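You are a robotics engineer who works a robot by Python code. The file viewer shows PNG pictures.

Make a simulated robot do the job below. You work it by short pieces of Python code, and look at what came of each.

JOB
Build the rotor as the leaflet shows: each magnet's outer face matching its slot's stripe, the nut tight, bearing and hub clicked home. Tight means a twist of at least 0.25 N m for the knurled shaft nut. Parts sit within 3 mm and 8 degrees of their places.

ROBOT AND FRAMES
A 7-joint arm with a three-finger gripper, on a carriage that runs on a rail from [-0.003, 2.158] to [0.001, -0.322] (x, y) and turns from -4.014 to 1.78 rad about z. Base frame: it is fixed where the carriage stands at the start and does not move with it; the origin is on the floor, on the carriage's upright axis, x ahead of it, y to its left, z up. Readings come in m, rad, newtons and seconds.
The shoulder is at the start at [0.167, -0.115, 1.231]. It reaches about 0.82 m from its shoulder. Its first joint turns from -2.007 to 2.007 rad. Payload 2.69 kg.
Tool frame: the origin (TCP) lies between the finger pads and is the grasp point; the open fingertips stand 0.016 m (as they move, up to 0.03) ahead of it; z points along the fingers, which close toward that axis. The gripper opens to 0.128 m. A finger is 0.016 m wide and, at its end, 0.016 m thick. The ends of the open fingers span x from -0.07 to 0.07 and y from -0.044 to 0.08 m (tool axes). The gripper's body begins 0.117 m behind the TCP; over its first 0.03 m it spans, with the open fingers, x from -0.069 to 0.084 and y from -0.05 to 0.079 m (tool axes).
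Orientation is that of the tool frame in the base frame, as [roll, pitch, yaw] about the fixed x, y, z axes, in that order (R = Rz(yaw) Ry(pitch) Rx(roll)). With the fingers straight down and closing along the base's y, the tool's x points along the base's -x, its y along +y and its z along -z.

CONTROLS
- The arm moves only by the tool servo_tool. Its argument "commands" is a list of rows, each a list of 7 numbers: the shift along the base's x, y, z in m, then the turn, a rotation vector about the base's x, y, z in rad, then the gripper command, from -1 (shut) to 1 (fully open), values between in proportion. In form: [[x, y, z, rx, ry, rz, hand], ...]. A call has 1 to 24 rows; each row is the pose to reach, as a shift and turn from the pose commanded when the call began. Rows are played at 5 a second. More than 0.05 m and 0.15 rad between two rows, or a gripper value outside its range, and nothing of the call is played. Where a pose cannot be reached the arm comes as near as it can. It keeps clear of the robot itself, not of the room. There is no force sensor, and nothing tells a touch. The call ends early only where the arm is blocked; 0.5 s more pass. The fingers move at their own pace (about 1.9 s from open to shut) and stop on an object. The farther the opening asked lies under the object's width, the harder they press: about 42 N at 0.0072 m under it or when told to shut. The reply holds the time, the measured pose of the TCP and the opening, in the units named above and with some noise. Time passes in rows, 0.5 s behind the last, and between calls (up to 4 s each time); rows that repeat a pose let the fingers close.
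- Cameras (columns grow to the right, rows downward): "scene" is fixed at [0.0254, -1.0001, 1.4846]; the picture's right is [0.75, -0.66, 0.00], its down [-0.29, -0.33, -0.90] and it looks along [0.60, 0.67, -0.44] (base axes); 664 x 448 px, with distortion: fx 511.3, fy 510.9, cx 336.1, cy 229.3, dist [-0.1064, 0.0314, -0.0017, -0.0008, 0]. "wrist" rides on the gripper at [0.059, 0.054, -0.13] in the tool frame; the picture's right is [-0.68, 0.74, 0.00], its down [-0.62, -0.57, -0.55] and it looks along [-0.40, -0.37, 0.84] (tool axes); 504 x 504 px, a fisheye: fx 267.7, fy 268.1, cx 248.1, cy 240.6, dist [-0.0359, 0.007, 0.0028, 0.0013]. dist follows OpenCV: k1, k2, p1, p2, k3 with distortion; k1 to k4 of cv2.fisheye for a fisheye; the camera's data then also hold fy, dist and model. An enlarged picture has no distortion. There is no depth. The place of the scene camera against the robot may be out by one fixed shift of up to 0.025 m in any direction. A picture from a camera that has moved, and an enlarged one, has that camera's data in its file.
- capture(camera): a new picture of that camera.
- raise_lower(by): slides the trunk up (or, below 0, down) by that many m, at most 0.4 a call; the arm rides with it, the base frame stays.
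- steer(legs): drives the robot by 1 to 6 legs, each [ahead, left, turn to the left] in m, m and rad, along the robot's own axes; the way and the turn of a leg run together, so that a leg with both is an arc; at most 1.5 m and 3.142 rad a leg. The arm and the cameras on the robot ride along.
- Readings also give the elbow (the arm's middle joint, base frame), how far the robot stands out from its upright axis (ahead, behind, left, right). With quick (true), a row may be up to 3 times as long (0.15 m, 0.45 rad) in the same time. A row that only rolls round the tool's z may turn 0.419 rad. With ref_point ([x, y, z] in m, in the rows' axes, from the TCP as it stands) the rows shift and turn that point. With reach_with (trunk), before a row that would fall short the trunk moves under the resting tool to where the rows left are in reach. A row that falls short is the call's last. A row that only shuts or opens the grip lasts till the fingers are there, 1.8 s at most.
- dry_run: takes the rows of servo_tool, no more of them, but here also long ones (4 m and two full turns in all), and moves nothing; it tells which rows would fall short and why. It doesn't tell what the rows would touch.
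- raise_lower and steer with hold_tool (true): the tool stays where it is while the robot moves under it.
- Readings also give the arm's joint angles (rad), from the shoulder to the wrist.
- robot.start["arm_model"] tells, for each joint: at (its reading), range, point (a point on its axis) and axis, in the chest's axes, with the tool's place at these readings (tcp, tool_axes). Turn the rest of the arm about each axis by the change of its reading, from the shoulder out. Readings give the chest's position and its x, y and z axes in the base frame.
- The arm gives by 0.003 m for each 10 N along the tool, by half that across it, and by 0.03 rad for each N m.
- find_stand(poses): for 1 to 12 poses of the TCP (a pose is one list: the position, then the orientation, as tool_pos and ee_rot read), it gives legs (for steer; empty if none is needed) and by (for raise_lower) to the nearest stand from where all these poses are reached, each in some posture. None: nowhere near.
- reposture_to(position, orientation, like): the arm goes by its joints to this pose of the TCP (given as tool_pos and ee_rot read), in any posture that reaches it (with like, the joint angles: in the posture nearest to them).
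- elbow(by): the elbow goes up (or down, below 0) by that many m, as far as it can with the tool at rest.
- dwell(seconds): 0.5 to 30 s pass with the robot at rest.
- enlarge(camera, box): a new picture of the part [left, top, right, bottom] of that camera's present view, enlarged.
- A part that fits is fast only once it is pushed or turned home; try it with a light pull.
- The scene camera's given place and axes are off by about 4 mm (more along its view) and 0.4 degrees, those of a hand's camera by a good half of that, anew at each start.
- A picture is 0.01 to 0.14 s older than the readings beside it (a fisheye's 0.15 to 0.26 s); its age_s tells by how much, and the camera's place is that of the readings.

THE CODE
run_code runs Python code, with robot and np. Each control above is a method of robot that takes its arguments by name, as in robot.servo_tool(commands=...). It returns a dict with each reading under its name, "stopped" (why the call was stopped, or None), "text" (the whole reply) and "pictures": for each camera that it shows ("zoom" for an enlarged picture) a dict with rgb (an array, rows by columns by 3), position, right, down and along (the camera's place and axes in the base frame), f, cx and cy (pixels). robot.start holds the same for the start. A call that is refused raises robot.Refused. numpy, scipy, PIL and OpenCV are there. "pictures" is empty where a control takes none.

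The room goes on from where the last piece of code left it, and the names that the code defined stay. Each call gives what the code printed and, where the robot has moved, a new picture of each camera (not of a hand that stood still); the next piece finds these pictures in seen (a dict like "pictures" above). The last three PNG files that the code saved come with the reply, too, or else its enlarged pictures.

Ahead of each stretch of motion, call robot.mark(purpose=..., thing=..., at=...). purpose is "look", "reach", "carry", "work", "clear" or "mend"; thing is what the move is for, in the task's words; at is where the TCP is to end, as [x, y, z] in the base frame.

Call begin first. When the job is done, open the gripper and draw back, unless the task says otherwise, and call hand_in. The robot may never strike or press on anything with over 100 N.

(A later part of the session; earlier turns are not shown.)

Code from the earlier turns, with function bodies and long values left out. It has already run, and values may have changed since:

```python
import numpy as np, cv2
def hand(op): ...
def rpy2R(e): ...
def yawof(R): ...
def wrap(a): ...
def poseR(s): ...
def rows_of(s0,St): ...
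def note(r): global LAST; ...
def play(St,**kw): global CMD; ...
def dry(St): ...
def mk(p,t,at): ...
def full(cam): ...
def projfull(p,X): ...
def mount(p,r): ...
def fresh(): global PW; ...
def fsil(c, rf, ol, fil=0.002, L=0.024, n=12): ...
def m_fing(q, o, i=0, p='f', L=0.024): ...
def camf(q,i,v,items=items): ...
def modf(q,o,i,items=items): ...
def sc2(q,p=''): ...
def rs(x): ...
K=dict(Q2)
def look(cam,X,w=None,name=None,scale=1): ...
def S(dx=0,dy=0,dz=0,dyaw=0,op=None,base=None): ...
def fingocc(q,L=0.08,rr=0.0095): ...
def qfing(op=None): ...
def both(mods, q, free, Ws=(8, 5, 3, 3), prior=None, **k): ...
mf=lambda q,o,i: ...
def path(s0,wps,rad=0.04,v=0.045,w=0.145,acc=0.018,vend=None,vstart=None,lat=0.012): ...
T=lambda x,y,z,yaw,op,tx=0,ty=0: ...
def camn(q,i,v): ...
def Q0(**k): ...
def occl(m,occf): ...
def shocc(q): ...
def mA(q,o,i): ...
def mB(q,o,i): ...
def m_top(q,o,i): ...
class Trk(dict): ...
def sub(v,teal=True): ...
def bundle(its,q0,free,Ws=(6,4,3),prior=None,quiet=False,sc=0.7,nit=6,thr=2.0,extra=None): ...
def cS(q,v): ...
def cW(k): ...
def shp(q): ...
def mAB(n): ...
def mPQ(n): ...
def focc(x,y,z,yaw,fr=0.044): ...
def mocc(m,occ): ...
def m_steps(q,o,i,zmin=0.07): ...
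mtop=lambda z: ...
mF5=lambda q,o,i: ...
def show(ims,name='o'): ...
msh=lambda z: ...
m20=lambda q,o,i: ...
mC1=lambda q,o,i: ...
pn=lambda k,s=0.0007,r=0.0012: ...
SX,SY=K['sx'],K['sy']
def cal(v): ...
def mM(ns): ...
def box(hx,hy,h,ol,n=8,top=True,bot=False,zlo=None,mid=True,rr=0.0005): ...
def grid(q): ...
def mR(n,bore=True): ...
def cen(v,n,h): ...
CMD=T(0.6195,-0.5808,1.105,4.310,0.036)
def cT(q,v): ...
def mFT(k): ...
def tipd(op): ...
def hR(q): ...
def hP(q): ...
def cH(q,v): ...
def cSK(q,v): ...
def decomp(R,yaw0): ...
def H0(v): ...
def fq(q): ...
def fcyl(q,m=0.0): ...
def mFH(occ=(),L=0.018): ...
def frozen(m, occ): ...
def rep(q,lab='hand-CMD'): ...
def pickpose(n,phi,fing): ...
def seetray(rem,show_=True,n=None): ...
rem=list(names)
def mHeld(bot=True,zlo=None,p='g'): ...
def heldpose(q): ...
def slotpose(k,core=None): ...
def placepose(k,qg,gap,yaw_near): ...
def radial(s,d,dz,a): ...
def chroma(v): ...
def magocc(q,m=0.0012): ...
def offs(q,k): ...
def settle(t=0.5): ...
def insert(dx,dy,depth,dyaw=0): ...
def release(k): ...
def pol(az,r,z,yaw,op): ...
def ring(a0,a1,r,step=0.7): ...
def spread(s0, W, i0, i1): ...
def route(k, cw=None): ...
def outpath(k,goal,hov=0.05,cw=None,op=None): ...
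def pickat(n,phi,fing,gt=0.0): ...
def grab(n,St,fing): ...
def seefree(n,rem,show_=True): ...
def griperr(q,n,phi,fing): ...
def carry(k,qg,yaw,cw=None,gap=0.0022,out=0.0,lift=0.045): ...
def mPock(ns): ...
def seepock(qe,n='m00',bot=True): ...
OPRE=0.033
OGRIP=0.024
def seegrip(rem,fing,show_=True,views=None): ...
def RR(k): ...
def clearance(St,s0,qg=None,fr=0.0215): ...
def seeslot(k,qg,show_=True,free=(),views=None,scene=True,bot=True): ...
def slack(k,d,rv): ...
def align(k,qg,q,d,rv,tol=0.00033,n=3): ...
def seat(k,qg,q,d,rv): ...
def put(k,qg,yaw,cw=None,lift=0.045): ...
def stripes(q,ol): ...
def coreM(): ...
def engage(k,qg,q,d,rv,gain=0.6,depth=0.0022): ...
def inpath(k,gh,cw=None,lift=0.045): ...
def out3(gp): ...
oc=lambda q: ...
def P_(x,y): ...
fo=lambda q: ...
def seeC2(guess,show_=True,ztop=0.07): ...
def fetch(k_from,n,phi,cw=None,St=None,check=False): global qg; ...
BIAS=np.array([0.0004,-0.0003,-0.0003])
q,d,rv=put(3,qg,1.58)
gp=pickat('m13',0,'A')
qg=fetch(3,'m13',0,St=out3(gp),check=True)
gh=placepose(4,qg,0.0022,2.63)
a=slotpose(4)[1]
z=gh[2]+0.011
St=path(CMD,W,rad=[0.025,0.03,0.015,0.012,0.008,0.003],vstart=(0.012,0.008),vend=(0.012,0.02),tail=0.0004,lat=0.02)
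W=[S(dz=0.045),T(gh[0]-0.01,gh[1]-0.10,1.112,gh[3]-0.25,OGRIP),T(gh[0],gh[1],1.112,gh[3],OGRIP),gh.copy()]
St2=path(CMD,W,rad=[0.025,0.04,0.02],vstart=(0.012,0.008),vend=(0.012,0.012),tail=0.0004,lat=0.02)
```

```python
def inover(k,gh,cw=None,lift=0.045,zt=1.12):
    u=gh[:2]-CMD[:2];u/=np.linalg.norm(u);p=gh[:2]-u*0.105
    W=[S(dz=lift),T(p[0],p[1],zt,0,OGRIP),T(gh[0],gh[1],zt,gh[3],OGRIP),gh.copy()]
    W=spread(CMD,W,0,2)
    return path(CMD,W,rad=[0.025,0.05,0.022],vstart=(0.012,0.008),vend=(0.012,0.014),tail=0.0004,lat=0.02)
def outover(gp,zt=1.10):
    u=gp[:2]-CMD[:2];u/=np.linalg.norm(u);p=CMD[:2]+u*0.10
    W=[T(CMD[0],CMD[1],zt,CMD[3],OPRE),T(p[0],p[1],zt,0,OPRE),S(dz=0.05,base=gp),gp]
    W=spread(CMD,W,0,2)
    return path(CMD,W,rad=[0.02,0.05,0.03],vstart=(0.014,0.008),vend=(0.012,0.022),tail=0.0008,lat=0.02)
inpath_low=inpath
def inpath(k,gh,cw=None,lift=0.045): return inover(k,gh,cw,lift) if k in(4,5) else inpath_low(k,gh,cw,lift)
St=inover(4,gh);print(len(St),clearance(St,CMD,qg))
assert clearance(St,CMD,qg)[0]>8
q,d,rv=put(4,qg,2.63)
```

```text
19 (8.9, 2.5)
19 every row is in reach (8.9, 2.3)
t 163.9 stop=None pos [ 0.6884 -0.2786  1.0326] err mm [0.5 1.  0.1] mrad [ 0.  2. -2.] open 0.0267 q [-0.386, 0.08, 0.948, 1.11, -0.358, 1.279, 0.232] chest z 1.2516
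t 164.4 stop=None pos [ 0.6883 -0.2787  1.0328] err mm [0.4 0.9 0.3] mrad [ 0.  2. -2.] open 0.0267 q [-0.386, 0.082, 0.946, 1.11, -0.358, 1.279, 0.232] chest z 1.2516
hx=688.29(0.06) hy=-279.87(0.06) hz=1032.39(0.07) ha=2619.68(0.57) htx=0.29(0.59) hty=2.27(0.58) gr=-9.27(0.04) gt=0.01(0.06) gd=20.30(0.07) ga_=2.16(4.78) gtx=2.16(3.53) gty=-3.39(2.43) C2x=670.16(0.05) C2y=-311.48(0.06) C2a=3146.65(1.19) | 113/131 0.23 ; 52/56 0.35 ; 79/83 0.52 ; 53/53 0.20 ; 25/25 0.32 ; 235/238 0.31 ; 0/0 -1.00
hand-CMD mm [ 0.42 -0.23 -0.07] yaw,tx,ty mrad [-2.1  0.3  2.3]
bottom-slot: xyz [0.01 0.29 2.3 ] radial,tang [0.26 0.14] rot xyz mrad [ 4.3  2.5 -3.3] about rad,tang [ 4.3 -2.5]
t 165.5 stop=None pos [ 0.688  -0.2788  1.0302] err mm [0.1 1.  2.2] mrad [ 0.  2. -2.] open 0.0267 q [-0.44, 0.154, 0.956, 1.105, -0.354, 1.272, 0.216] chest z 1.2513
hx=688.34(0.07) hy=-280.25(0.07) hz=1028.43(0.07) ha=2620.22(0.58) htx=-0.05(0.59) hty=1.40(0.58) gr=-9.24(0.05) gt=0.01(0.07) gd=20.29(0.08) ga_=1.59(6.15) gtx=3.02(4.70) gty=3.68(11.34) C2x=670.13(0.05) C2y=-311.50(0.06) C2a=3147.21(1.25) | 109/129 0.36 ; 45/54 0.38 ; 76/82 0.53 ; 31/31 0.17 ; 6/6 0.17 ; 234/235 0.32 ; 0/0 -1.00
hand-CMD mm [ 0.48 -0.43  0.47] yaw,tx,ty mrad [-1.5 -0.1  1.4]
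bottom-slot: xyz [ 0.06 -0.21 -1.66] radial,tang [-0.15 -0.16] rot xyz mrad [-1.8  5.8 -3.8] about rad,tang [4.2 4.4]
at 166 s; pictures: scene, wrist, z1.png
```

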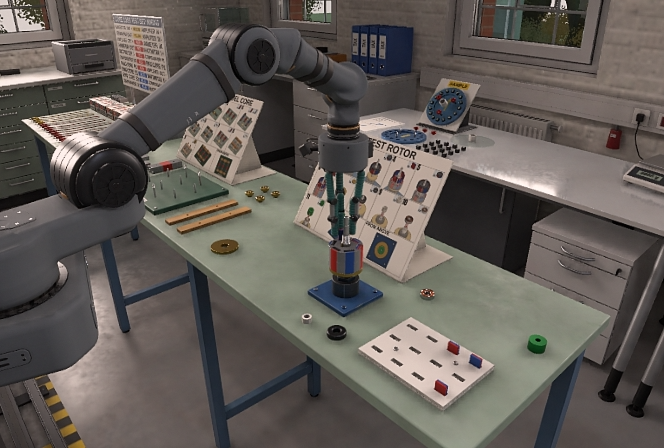

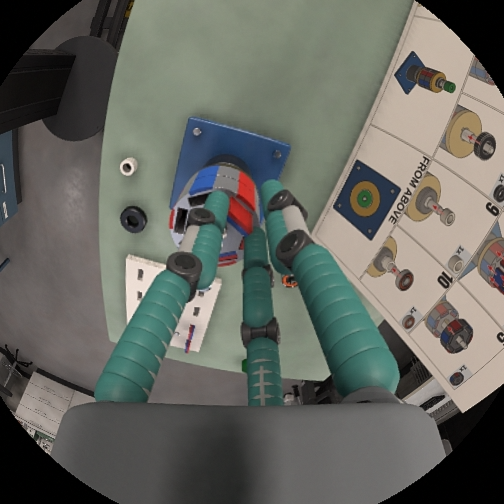

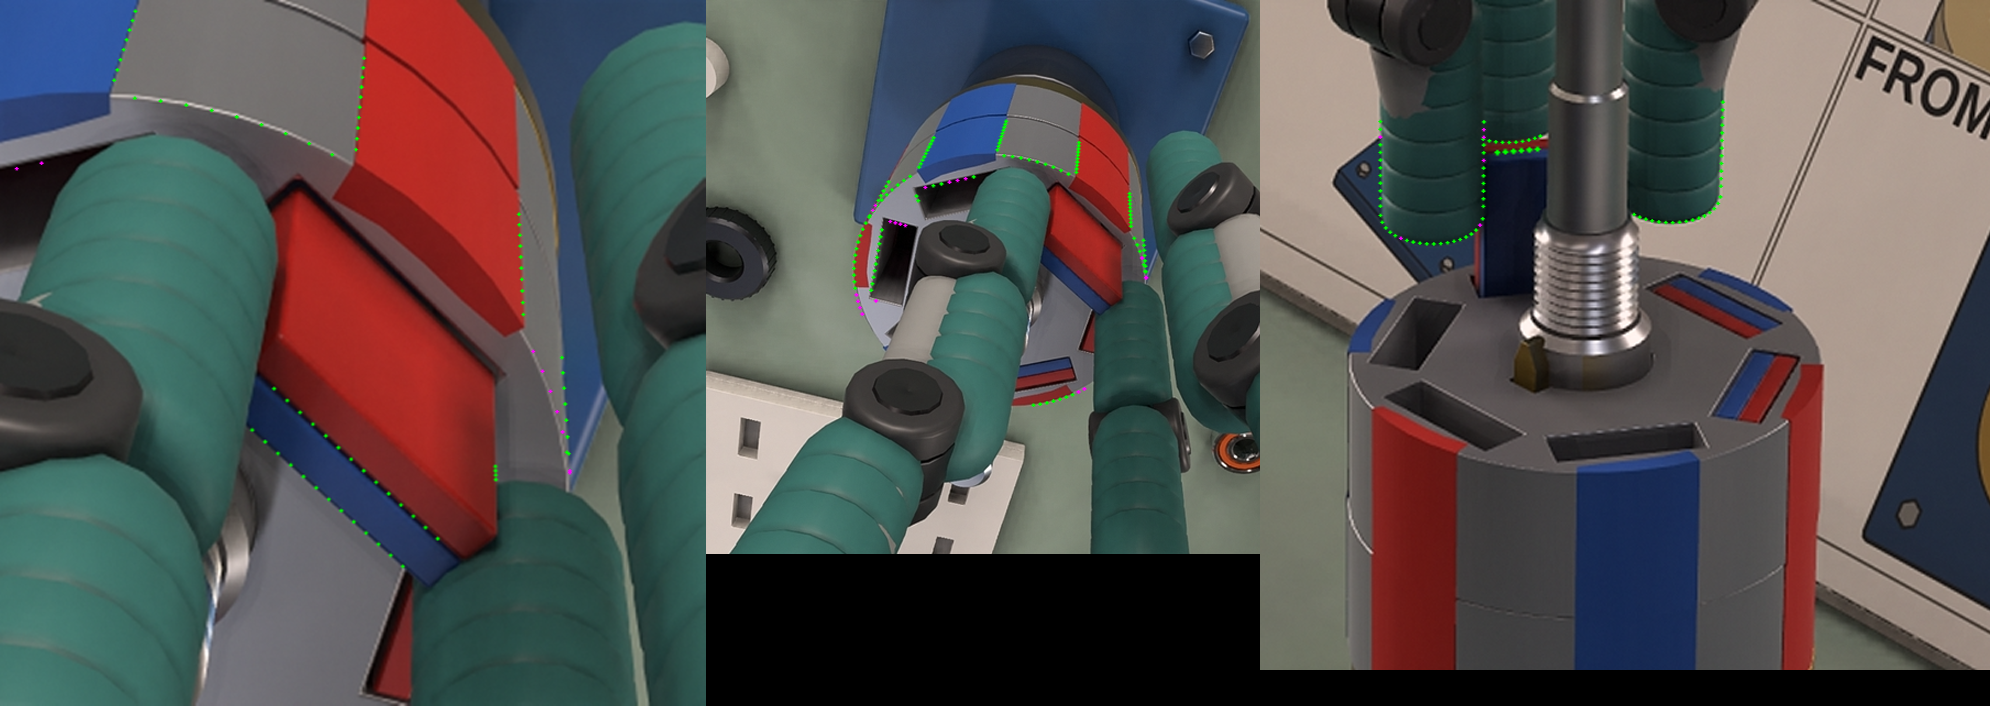

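```python
seat(4,qg,q,d,rv)
```

```text
t 166.6 stop=None pos [ 0.6884 -0.2799  1.0177] err mm [ 0.6 -0.2 -0.4] mrad [-1.  2. -5.] open 0.0267 q [-0.442, 0.155, 0.977, 1.112, -0.344, 1.241, 0.227] chest z 1.2513
hx=688.75(0.07) hy=-279.95(0.08) hz=1017.40(0.08) ha=2617.71(0.58) htx=-0.84(0.59) hty=2.26(0.59) gr=-9.25(0.05) gt=-0.01(0.07) gd=20.28(0.08) ga_=4.14(6.26) gtx=2.23(4.73) gty=1.88(11.64) C2x=670.17(0.05) C2y=-311.51(0.06) C2a=3146.14(1.38) | 90/103 0.36 ; 28/31 0.33 ; 70/80 0.57 ; 30/30 0.22 ; 6/6 0.07 ; 211/213 0.32 ; 0/0 -1.00
hand-CMD mm [ 0.91 -0.23 -0.71] yaw,tx,ty mrad [-4.1 -0.8  2.3]
bottom-slot: xyz [  0.4    0.09 -12.66] radial,tang [ 0.28 -0.3 ] rot xyz mrad [-1.4  5.1 -2.7] about rad,tang [3.8 3.7]
t 167.2 stop=None pos [ 0.6884 -0.2798  1.0178] err mm [ 0.6 -0.1 -0.3] mrad [-1.  2. -5.] open 0.0327 q [-0.442, 0.155, 0.977, 1.112, -0.344, 1.241, 0.227] chest z 1.2513
at 167 s; pictures: scene, wrist, z2.png
```

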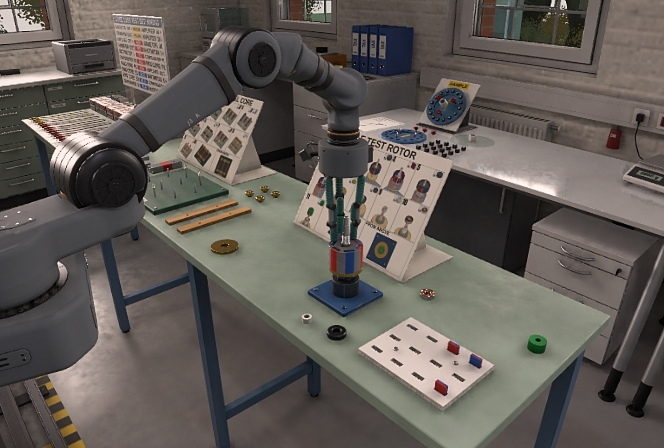

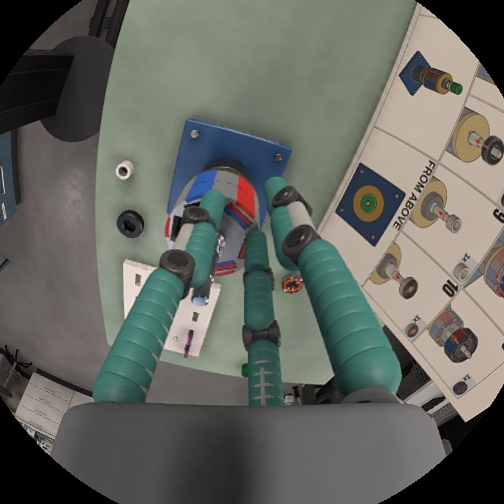

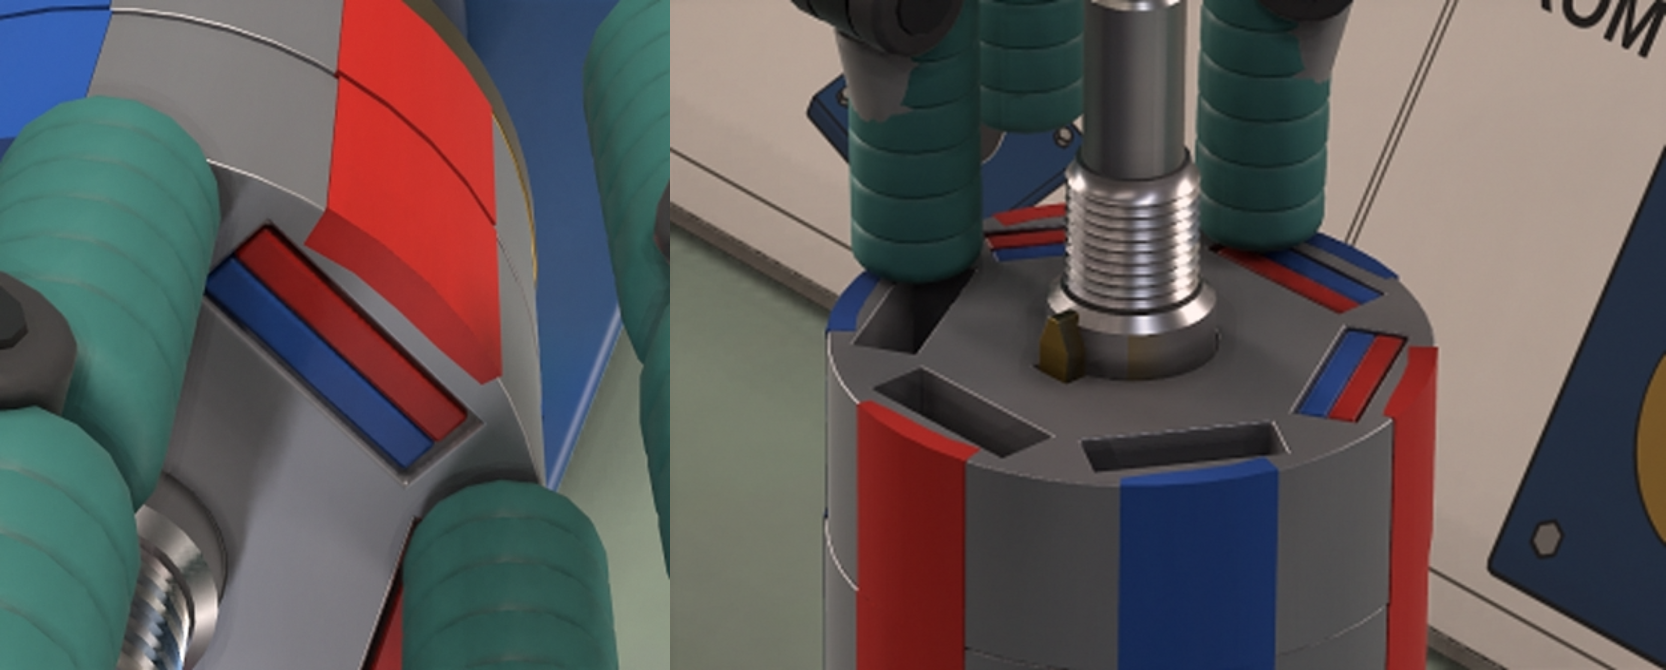

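```python
gp=pickat('m03',0,'A');gp[3]+=0.002;gp[0]+=0.0005
St=outover(gp,1.105);print(len(St),clearance(St,CMD))
assert clearance(St,CMD)[0]>7
qg=fetch(4,'m03',0,St=St)
```

```text
19 (11.8, 2.7)
19 every row is in reach (11.8, 2.7)
t 171.7 stop=None pos [ 0.5926 -0.6458  0.9096] err mm [ 1.2 -0.4  0.7] mrad [ 1. -2.  0.] open 0.0266 q [-0.068, 0.478, 1.203, 1.117, -0.25, 0.96, 0.66] chest z 1.2513
hx=591.82(0.07) hy=-646.07(0.05) hz=908.96(0.13) ha=1574.83(0.56) htx=1.52(0.59) hty=-2.40(0.59) td=31.14(0.08) fr=21.65(0.03) gr=-11.14(0.05) gt=0.03(0.20) gd=21.47(0.09) ga_=-9.38(7.15) gtx=-3.37(9.80) gty=6.34(13.00) | 59/63 0.15 ; 76/76 0.31 ; 72/79 0.36 ; 34/34 0.15 ; 32/32 0.13
hand-CMD mm [ 0.42 -0.63  0.06] yaw,tx,ty mrad [-0.   1.5 -2.4]
at 172 s; pictures: scene, wrist, z1.png
```

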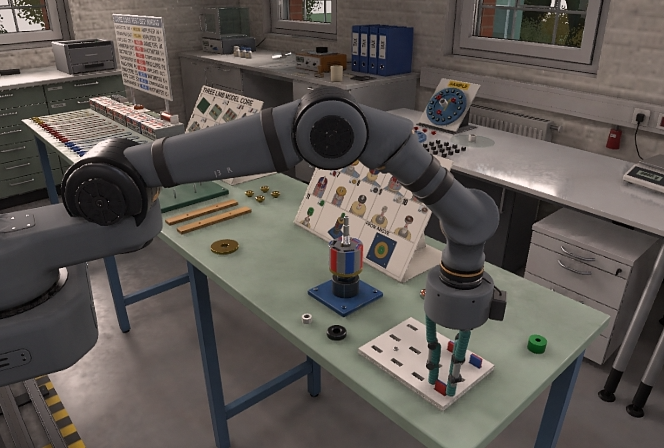

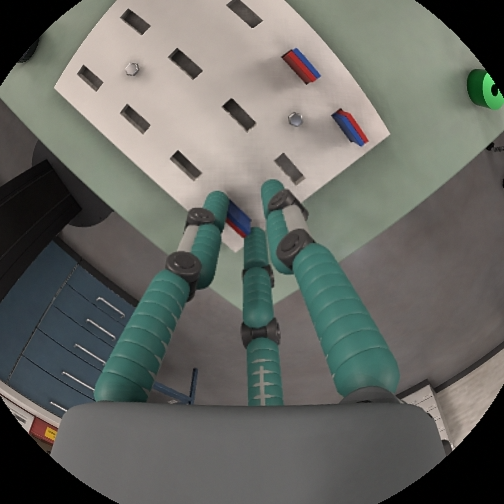

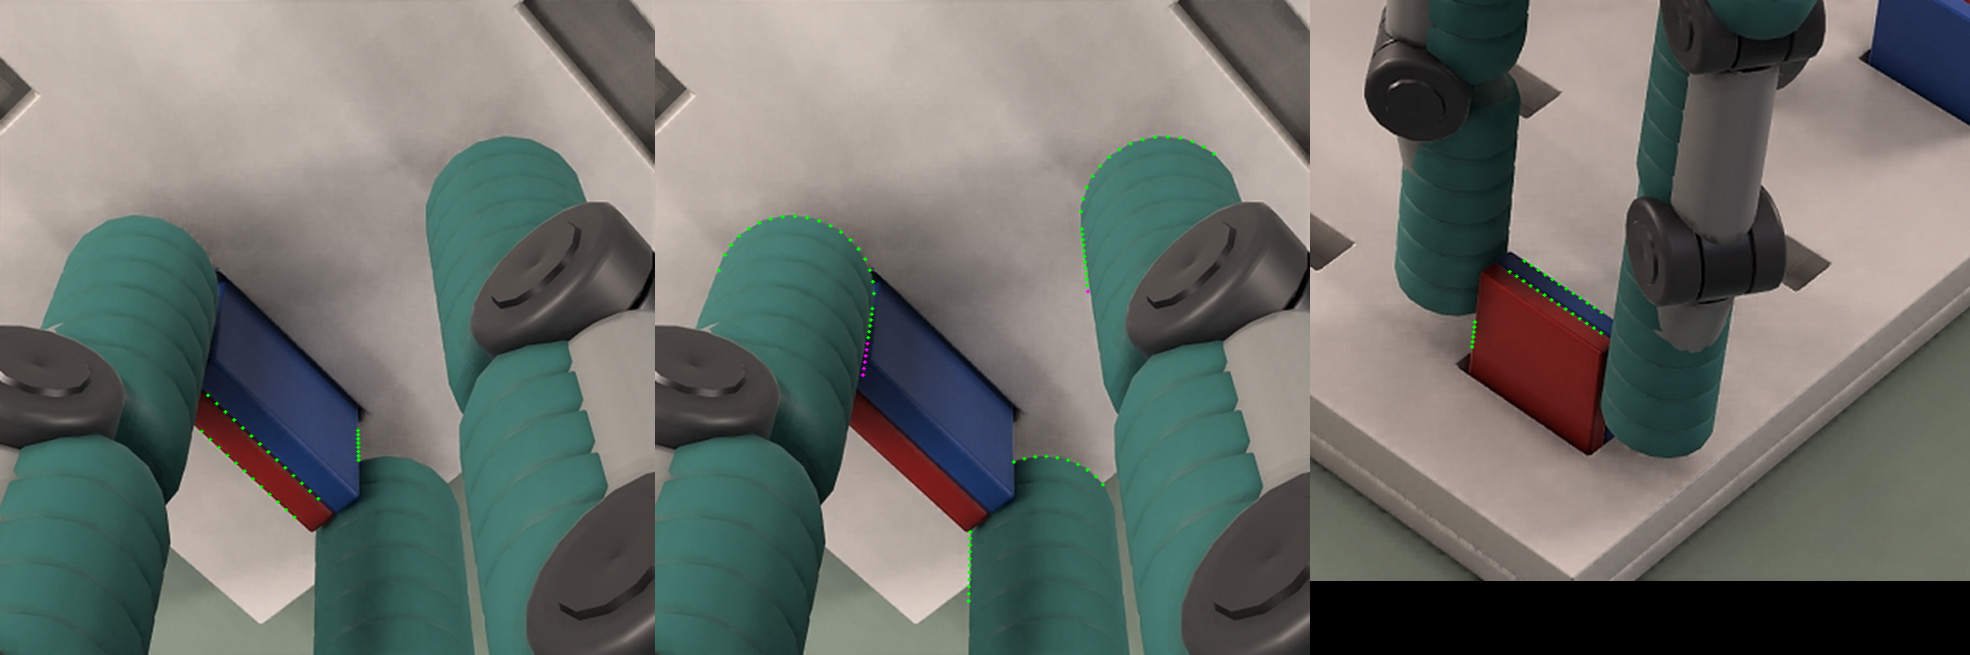

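```python
gh=placepose(5,qg,0.002,3.68);gh[:3]-=BIAS;a=slotpose(5)[1];z=gh[2]+0.012
def low5(gh):
    W=[S(dz=0.045),T(SX-0.064,SY-0.04,z,0,OGRIP),T(SX-0.055,SY+0.030,z,gh[3],OGRIP),radial(gh,0.012,0.008,a),radial(gh,0.002,0.003,a),gh.copy()]
    W=spread(CMD,W,0,2)
    return path(CMD,W,rad=[0.025,0.03,0.02,0.008,0.003],vstart=(0.012,0.008),vend=(0.012,0.02),tail=0.0004,lat=0.02)
St=low5(gh);print(len(St),clearance(St,CMD,qg));St2=inover(5,gh);print(len(St2),clearance(St2,CMD,qg))
```

```text
23 (11.1, 2.3)
24 (9.4, 2.3)
at 172 s; pictures: none, as the robot has not moved
```

```python
def inpath(k,gh,cw=None,lift=0.045): return low5(gh) if k==5 else inpath_low(k,gh,cw,lift)
q,d,rv=put(5,qg,3.68)
```

```text
23 every row is in reach (11.1, 2.3)
t 176.7 stop=None pos [ 0.6506 -0.2767  1.0326] err mm [ 0.1  1.6 -1. ] mrad [-4.  1. -0.] open 0.0266 q [-0.419, 0.117, 0.805, 1.41, -0.295, 1.084, -0.764] chest z 1.252
t 177.2 stop=None pos [ 0.6506 -0.2766  1.0327] err mm [ 0.1  1.7 -0.9] mrad [-4.  1. -0.] open 0.0266 q [-0.419, 0.117, 0.805, 1.412, -0.295, 1.082, -0.764] chest z 1.252
hx=650.73(0.07) hy=-278.16(0.07) hz=1033.61(0.07) ha=3679.96(0.57) htx=-2.64(0.57) hty=-0.21(0.58) gr=-11.01(0.05) gt=-0.01(0.06) gd=21.50(0.08) ga_=-8.13(4.63) gtx=-3.17(3.86) gty=-0.40(2.56) C2x=670.22(0.05) C2y=-311.48(0.06) C2a=3146.35(1.38) | 121/134 0.25 ; 51/56 0.38 ; 91/107 0.48 ; 49/50 0.22 ; 35/35 0.33 ; 202/209 0.33 ; 0/0 -1.00
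hand-CMD mm [0.21 0.18 0.04] yaw,tx,ty mrad [-0.7 -2.6 -0.2]
bottom-slot: xyz [-0.19  0.5   2.34] radial,tang [ 0.53 -0.08] rot xyz mrad [-0.7 -2.7 -0.2] about rad,tang [-2.  2.]
t 178.2 stop=None pos [ 0.6514 -0.2785  1.0297] err mm [0.8 0.1 0.7] mrad [-4.  1. -0.] open 0.0266 q [-0.419, 0.117, 0.815, 1.41, -0.291, 1.073, -0.763] chest z 1.252
hx=651.36(0.07) hy=-278.83(0.07) hz=1029.94(0.08) ha=3680.05(0.57) htx=-3.37(0.58) hty=0.55(0.59) gr=-11.00(0.05) gt=-0.00(0.07) gd=21.50(0.10) ga_=-6.33(6.59) gtx=-3.34(4.77) gty=1.28(11.14) C2x=670.17(0.05) C2y=-311.50(0.06) C2a=3146.58(1.45) | 125/130 0.36 ; 42/54 0.49 ; 97/107 0.48 ; 29/29 0.19 ; 2/2 0.09 ; 190/196 0.35 ; 0/0 -1.00
hand-CMD mm [ 0.73 -0.18  0.91] yaw,tx,ty mrad [-0.6 -3.4  0.5]
bottom-slot: xyz [ 0.48 -0.21 -1.33] radial,tang [-0.42 -0.31] rot xyz mrad [-2.8 -3.   1.5] about rad,tang [-1.2  3.9]
at 178 s; pictures: scene, wrist, z1.png
```

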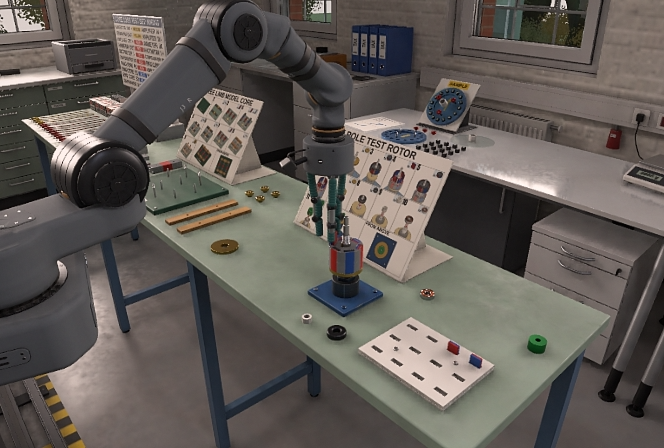

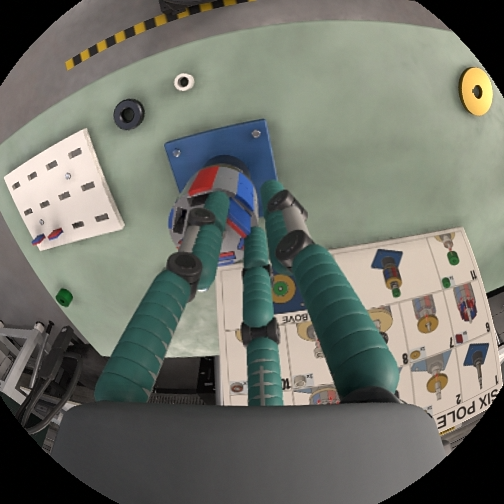

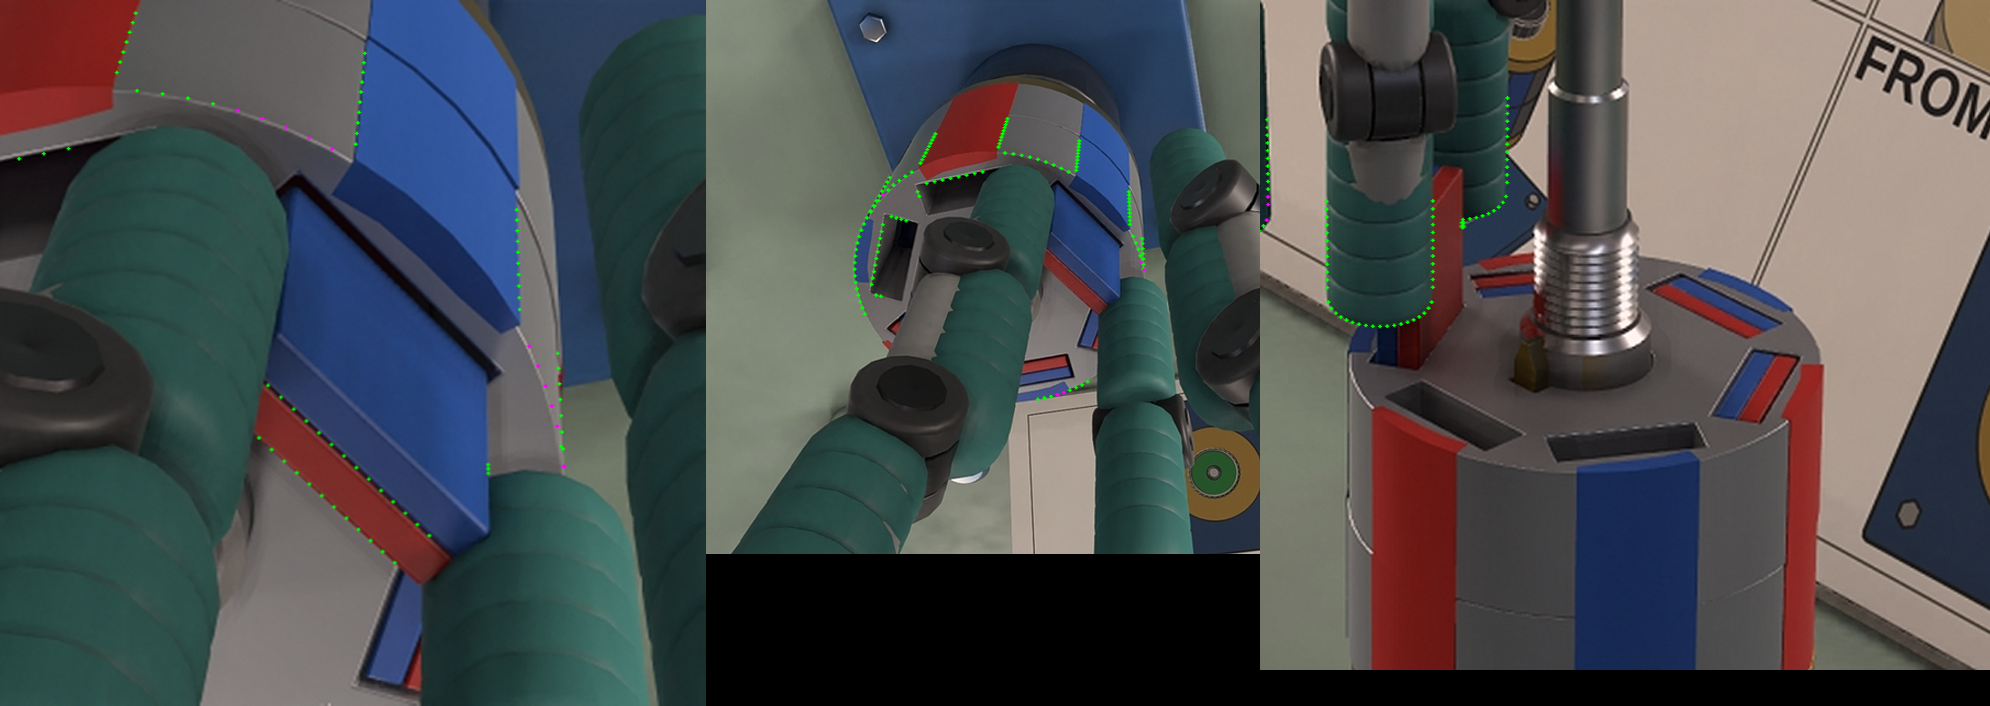

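```python
VP=look('wrist',np.array([K['Px'],K['Py'],0.865]),70);VN=look('wrist',np.array([0.555,-0.366,0.865]),120);Q_VP=dict(q)
seat(5,qg,q,d,rv)
```

```text
t 179.3 stop=None pos [ 0.6504 -0.2779  1.0197] err mm [0.  0.6 0.8] mrad [-4.  1. -0.] open 0.0266 q [-0.422, 0.119, 0.836, 1.422, -0.281, 1.033, -0.749] chest z 1.252
hx=650.99(0.07) hy=-278.29(0.07) hz=1018.75(0.09) ha=3679.52(0.58) htx=-3.09(0.59) hty=1.14(0.59) gr=-11.01(0.05) gt=-0.02(0.07) gd=21.48(0.10) ga_=-5.12(6.86) gtx=-4.30(4.79) gty=1.61(11.39) C2x=670.14(0.06) C2y=-311.52(0.07) C2a=3148.11(1.65) | 96/102 0.31 ; 25/31 0.35 ; 91/107 0.57 ; 28/29 0.22 ; 2/2 0.46 ; 174/176 0.26 ; 0/0 -1.00
hand-CMD mm [ 0.59  0.25 -0.11] yaw,tx,ty mrad [-1.2 -3.1  1.1]
bottom-slot: xyz [  0.18   0.39 -12.51] radial,tang [ 0.25 -0.36] rot xyz mrad [-2.3 -3.4  0.6] about rad,tang [-1.8  3.7]
t 179.9 stop=None pos [ 0.6521 -0.278   1.0198] err mm [1.7 0.5 0.9] mrad [-4.  1. -0.] open 0.0322 q [-0.421, 0.119, 0.834, 1.421, -0.281, 1.037, -0.75] chest z 1.252
at 180 s; pictures: scene, wrist, z2.png
```

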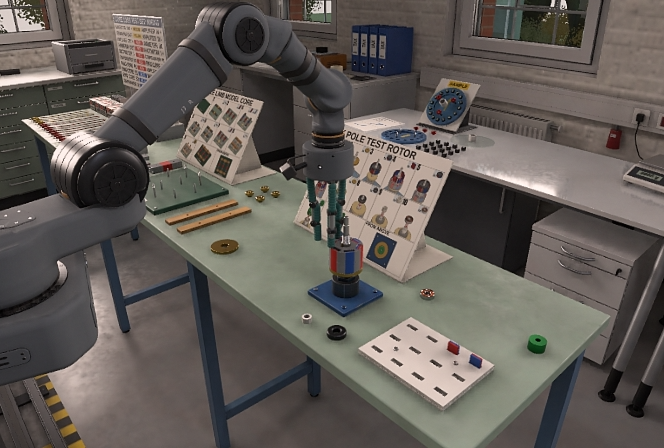

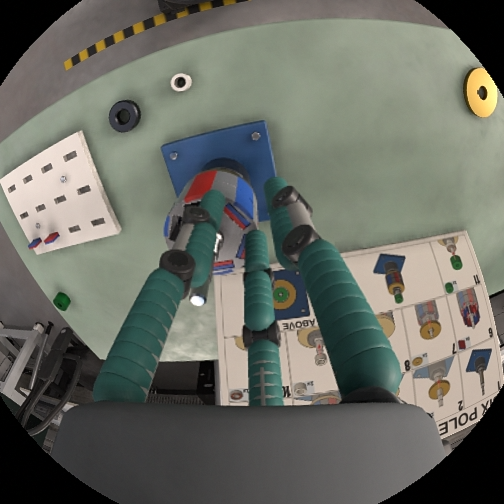

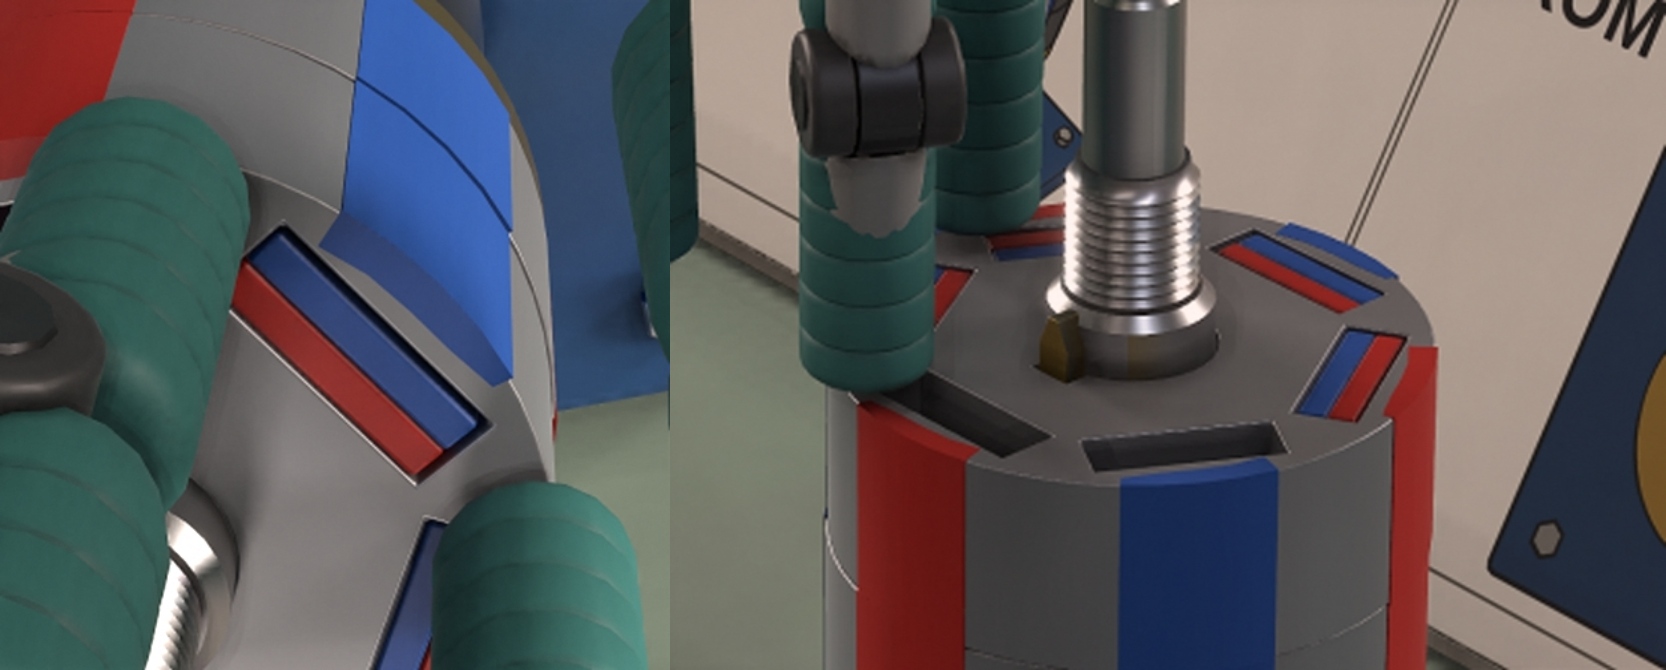

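```python
gp=pickat('m22',np.pi,'A');gp[3]+=0.002;gp[0]+=0.0004;a=slotpose(5)[1];z=CMD[2]+0.010
W=[pol(a+0.2,0.055,z,CMD[3]+0.15,OPRE),T(SX-0.062,SY,z,4.2,OPRE),T(SX-0.056,SY-0.07,z-0.004,4.55,OPRE),S(dz=0.05,base=gp),gp]
St=path(CMD,W,rad=[0.015,0.025,0.03,0.03],vstart=(0.012,0.01),vend=(0.012,0.022),tail=0.0008,lat=0.02)
print(len(St),clearance(St,CMD),gp)
assert clearance(St,CMD)[0]>7
qg=fetch(5,'m22',np.pi,St=St,check=True)
```

```text
18 (11.9, 3.5) [ 0.6694 -0.5955  0.9089  4.7164  0.      0.      0.033 ]
18 every row is in reach (11.9, 3.5)
t 183.9 stop=None pos [ 0.67   -0.594   0.9103] err mm [0.6 1.5 1.4] mrad [-0.  2. -5.] open 0.0322 q [0.152, 0.016, 1.377, 0.707, -0.347, 1.248, -2.321] chest z 1.252
t 184.4 stop=None pos [ 0.6701 -0.5941  0.9104] err mm [0.7 1.4 1.5] mrad [-0.  2. -5.] open 0.0322 q [0.152, 0.017, 1.375, 0.707, -0.347, 1.246, -2.321] chest z 1.252
hx=669.81(0.13) hy=-594.82(0.09) hz=909.82(0.17) ha=4711.37(0.57) htx=-0.21(0.59) hty=2.59(0.59) td=31.42(0.07) fr=24.26(0.03) m22x=680.19(0.08) m22y=-595.85(0.08) m22a=-1.47(5.00) m22tx=-0.58(4.54) m22ty=-0.18(4.65) | 35/40 0.21 ; 94/102 0.27 ; 63/73 0.62 ; 34/34 0.15 ; 28/28 0.18
hand-CMD mm [0.44 0.66 0.91] yaw,tx,ty mrad [-5.1 -0.2  2.6]
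to go mm [-0.41 -1.01] yaw mrad 1.6
t 185.0 stop=None pos [ 0.6701 -0.595   0.9093] err mm [1.  1.1 0.4] mrad [-0.  2. -5.] open 0.0263 q [0.154, 0.017, 1.374, 0.714, -0.344, 1.241, -2.321] chest z 1.252
hx=669.18(0.16) hy=-595.61(0.10) hz=909.04(0.18) ha=4711.28(0.58) htx=-0.46(0.60) hty=1.14(0.59) td=31.10(0.07) fr=21.57(0.03) gr=-11.19(0.09) gt=0.25(0.29) gd=21.66(0.15) ga_=2.43(10.87) gtx=-0.56(13.00) gty=-3.24(13.36) | 34/40 0.27 ; 92/94 0.40 ; 70/79 0.42 ; 34/34 0.13 ; 26/26 0.10
hand-CMD mm [0.1  0.47 0.14] yaw,tx,ty mrad [-5.2 -0.5  1.1]
at 185 s; pictures: scene, wrist, z1.png
```

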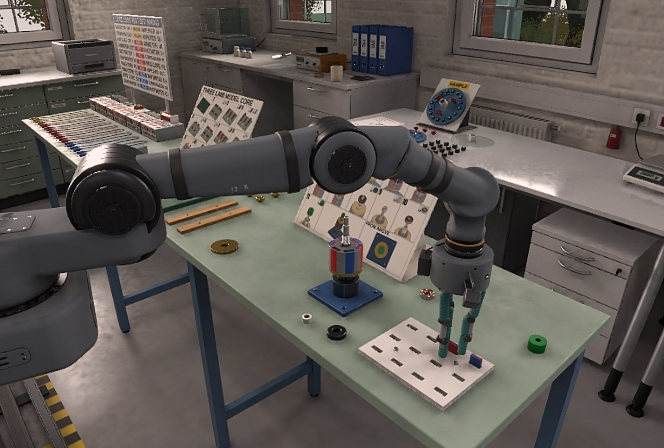

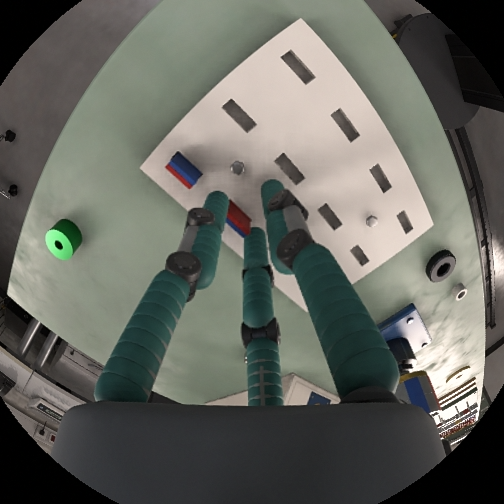

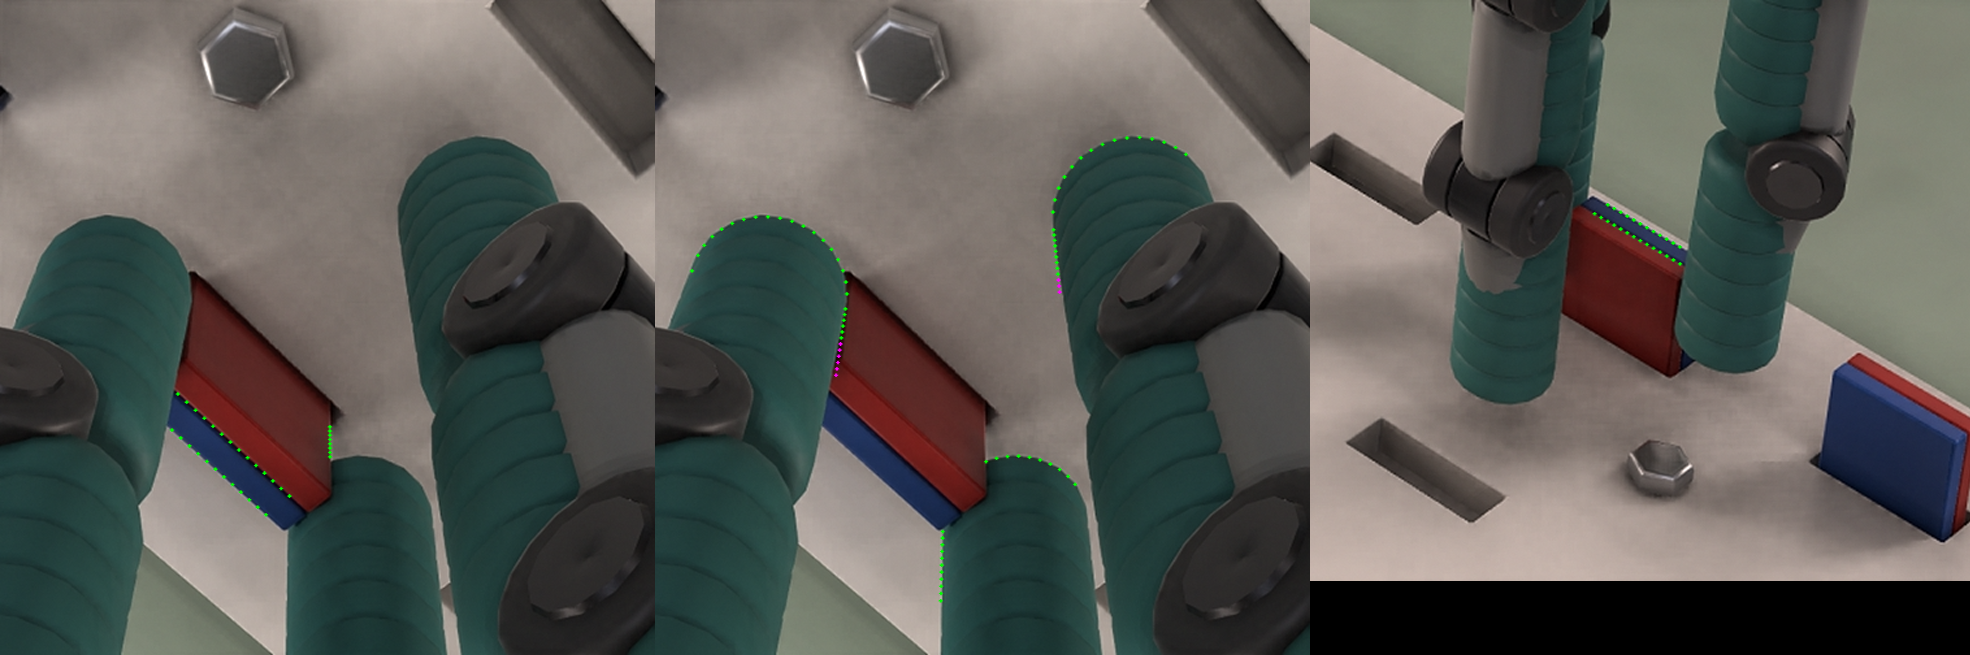

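```python
VH3=look('wrist',np.array([0.8190,-0.6924,0.868]),60);QG_VH3=dict(qg)
def low0(gh):
    z=gh[2]+0.011
    W=[S(dz=0.045),T(SX-0.050,SY-0.06,z,gh[3],OGRIP),T(SX-0.049,gh[1],z,gh[3],OGRIP),radial(gh,0.002,0.003,np.pi),gh.copy()]
    return path(CMD,W,rad=[0.025,0.025,0.012,0.003],vstart=(0.012,0.008),vend=(0.012,0.02),tail=0.0004,lat=0.02)
def inpath(k,gh,cw=None,lift=0.045): return low0(gh) if k==0 else inpath_low(k,gh,cw,lift)
gh=placepose(0,qg,0.002,4.72);c=clearance(low0(gh),CMD,qg);print(c);assert c[0]>7
q,d,rv=put(0,qg,4.72)
```

```text
(11.0, 2.0)
15 every row is in reach (11.4, 2.3)
t 188.2 stop=None pos [ 0.6332 -0.3124  1.0331] err mm [ 1.6 -1.1 -0.7] mrad [-0.  4. -5.] open 0.0263 q [-0.253, -0.033, 0.742, 1.55, -0.267, 0.997, -1.787] chest z 1.2521
t 188.7 stop=None pos [ 0.633  -0.3123  1.0333] err mm [ 1.4 -1.  -0.5] mrad [-0.  2. -5.] open 0.0263 q [-0.253, -0.033, 0.74, 1.552, -0.265, 0.995, -1.787] chest z 1.2521
hx=632.20(0.08) hy=-312.42(0.09) hz=1033.05(0.09) ha=4711.20(0.58) htx=-0.43(0.58) hty=1.54(0.57) gr=-11.02(0.05) gt=0.03(0.06) gd=21.62(0.08) ga_=1.38(4.90) gtx=1.79(3.81) gty=-0.41(2.48) C2x=670.22(0.06) C2y=-311.53(0.07) C2a=3144.67(1.56) | 99/112 0.25 ; 48/52 0.48 ; 95/106 0.69 ; 48/49 0.14 ; 55/55 0.28 ; 168/174 0.26 ; 0/0 -1.00
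hand-CMD mm [ 0.56 -1.09 -0.71] yaw,tx,ty mrad [-4.9 -0.4  1.5]
bottom-slot: xyz [-0.13 -0.94  1.61] radial,tang [0.13 0.94] rot xyz mrad [-2.2  1.9 -4.9] about rad,tang [ 2.2 -2. ]
t 189.8 stop=None pos [ 0.6325 -0.3104  1.0312] err mm [0.8 0.3 1.2] mrad [-0.  2. -5.] open 0.0263 q [-0.253, -0.033, 0.747, 1.553, -0.262, 0.984, -1.784] chest z 1.2521
hx=632.51(0.08) hy=-311.68(0.09) hz=1029.99(0.09) ha=4711.93(0.58) htx=-0.46(0.58) hty=1.88(0.58) gr=-10.99(0.05) gt=0.01(0.07) gd=21.62(0.08) ga_=2.25(6.90) gtx=2.27(4.71) gty=1.33(11.23) C2x=670.18(0.06) C2y=-311.51(0.07) C2a=3144.98(1.57) | 95/110 0.21 ; 49/52 0.39 ; 92/106 0.67 ; 27/27 0.08 ; 22/22 0.21 ; 170/171 0.34 ; 0/0 -1.00
hand-CMD mm [ 0.78 -0.99  0.04] yaw,tx,ty mrad [-4.1 -0.5  1.9]
bottom-slot: xyz [ 0.23 -0.19 -1.45] radial,tang [-0.22  0.19] rot xyz mrad [-2.7  0.5 -3.6] about rad,tang [ 2.7 -0.6]
at 190 s; pictures: scene, wrist, z1.png
```

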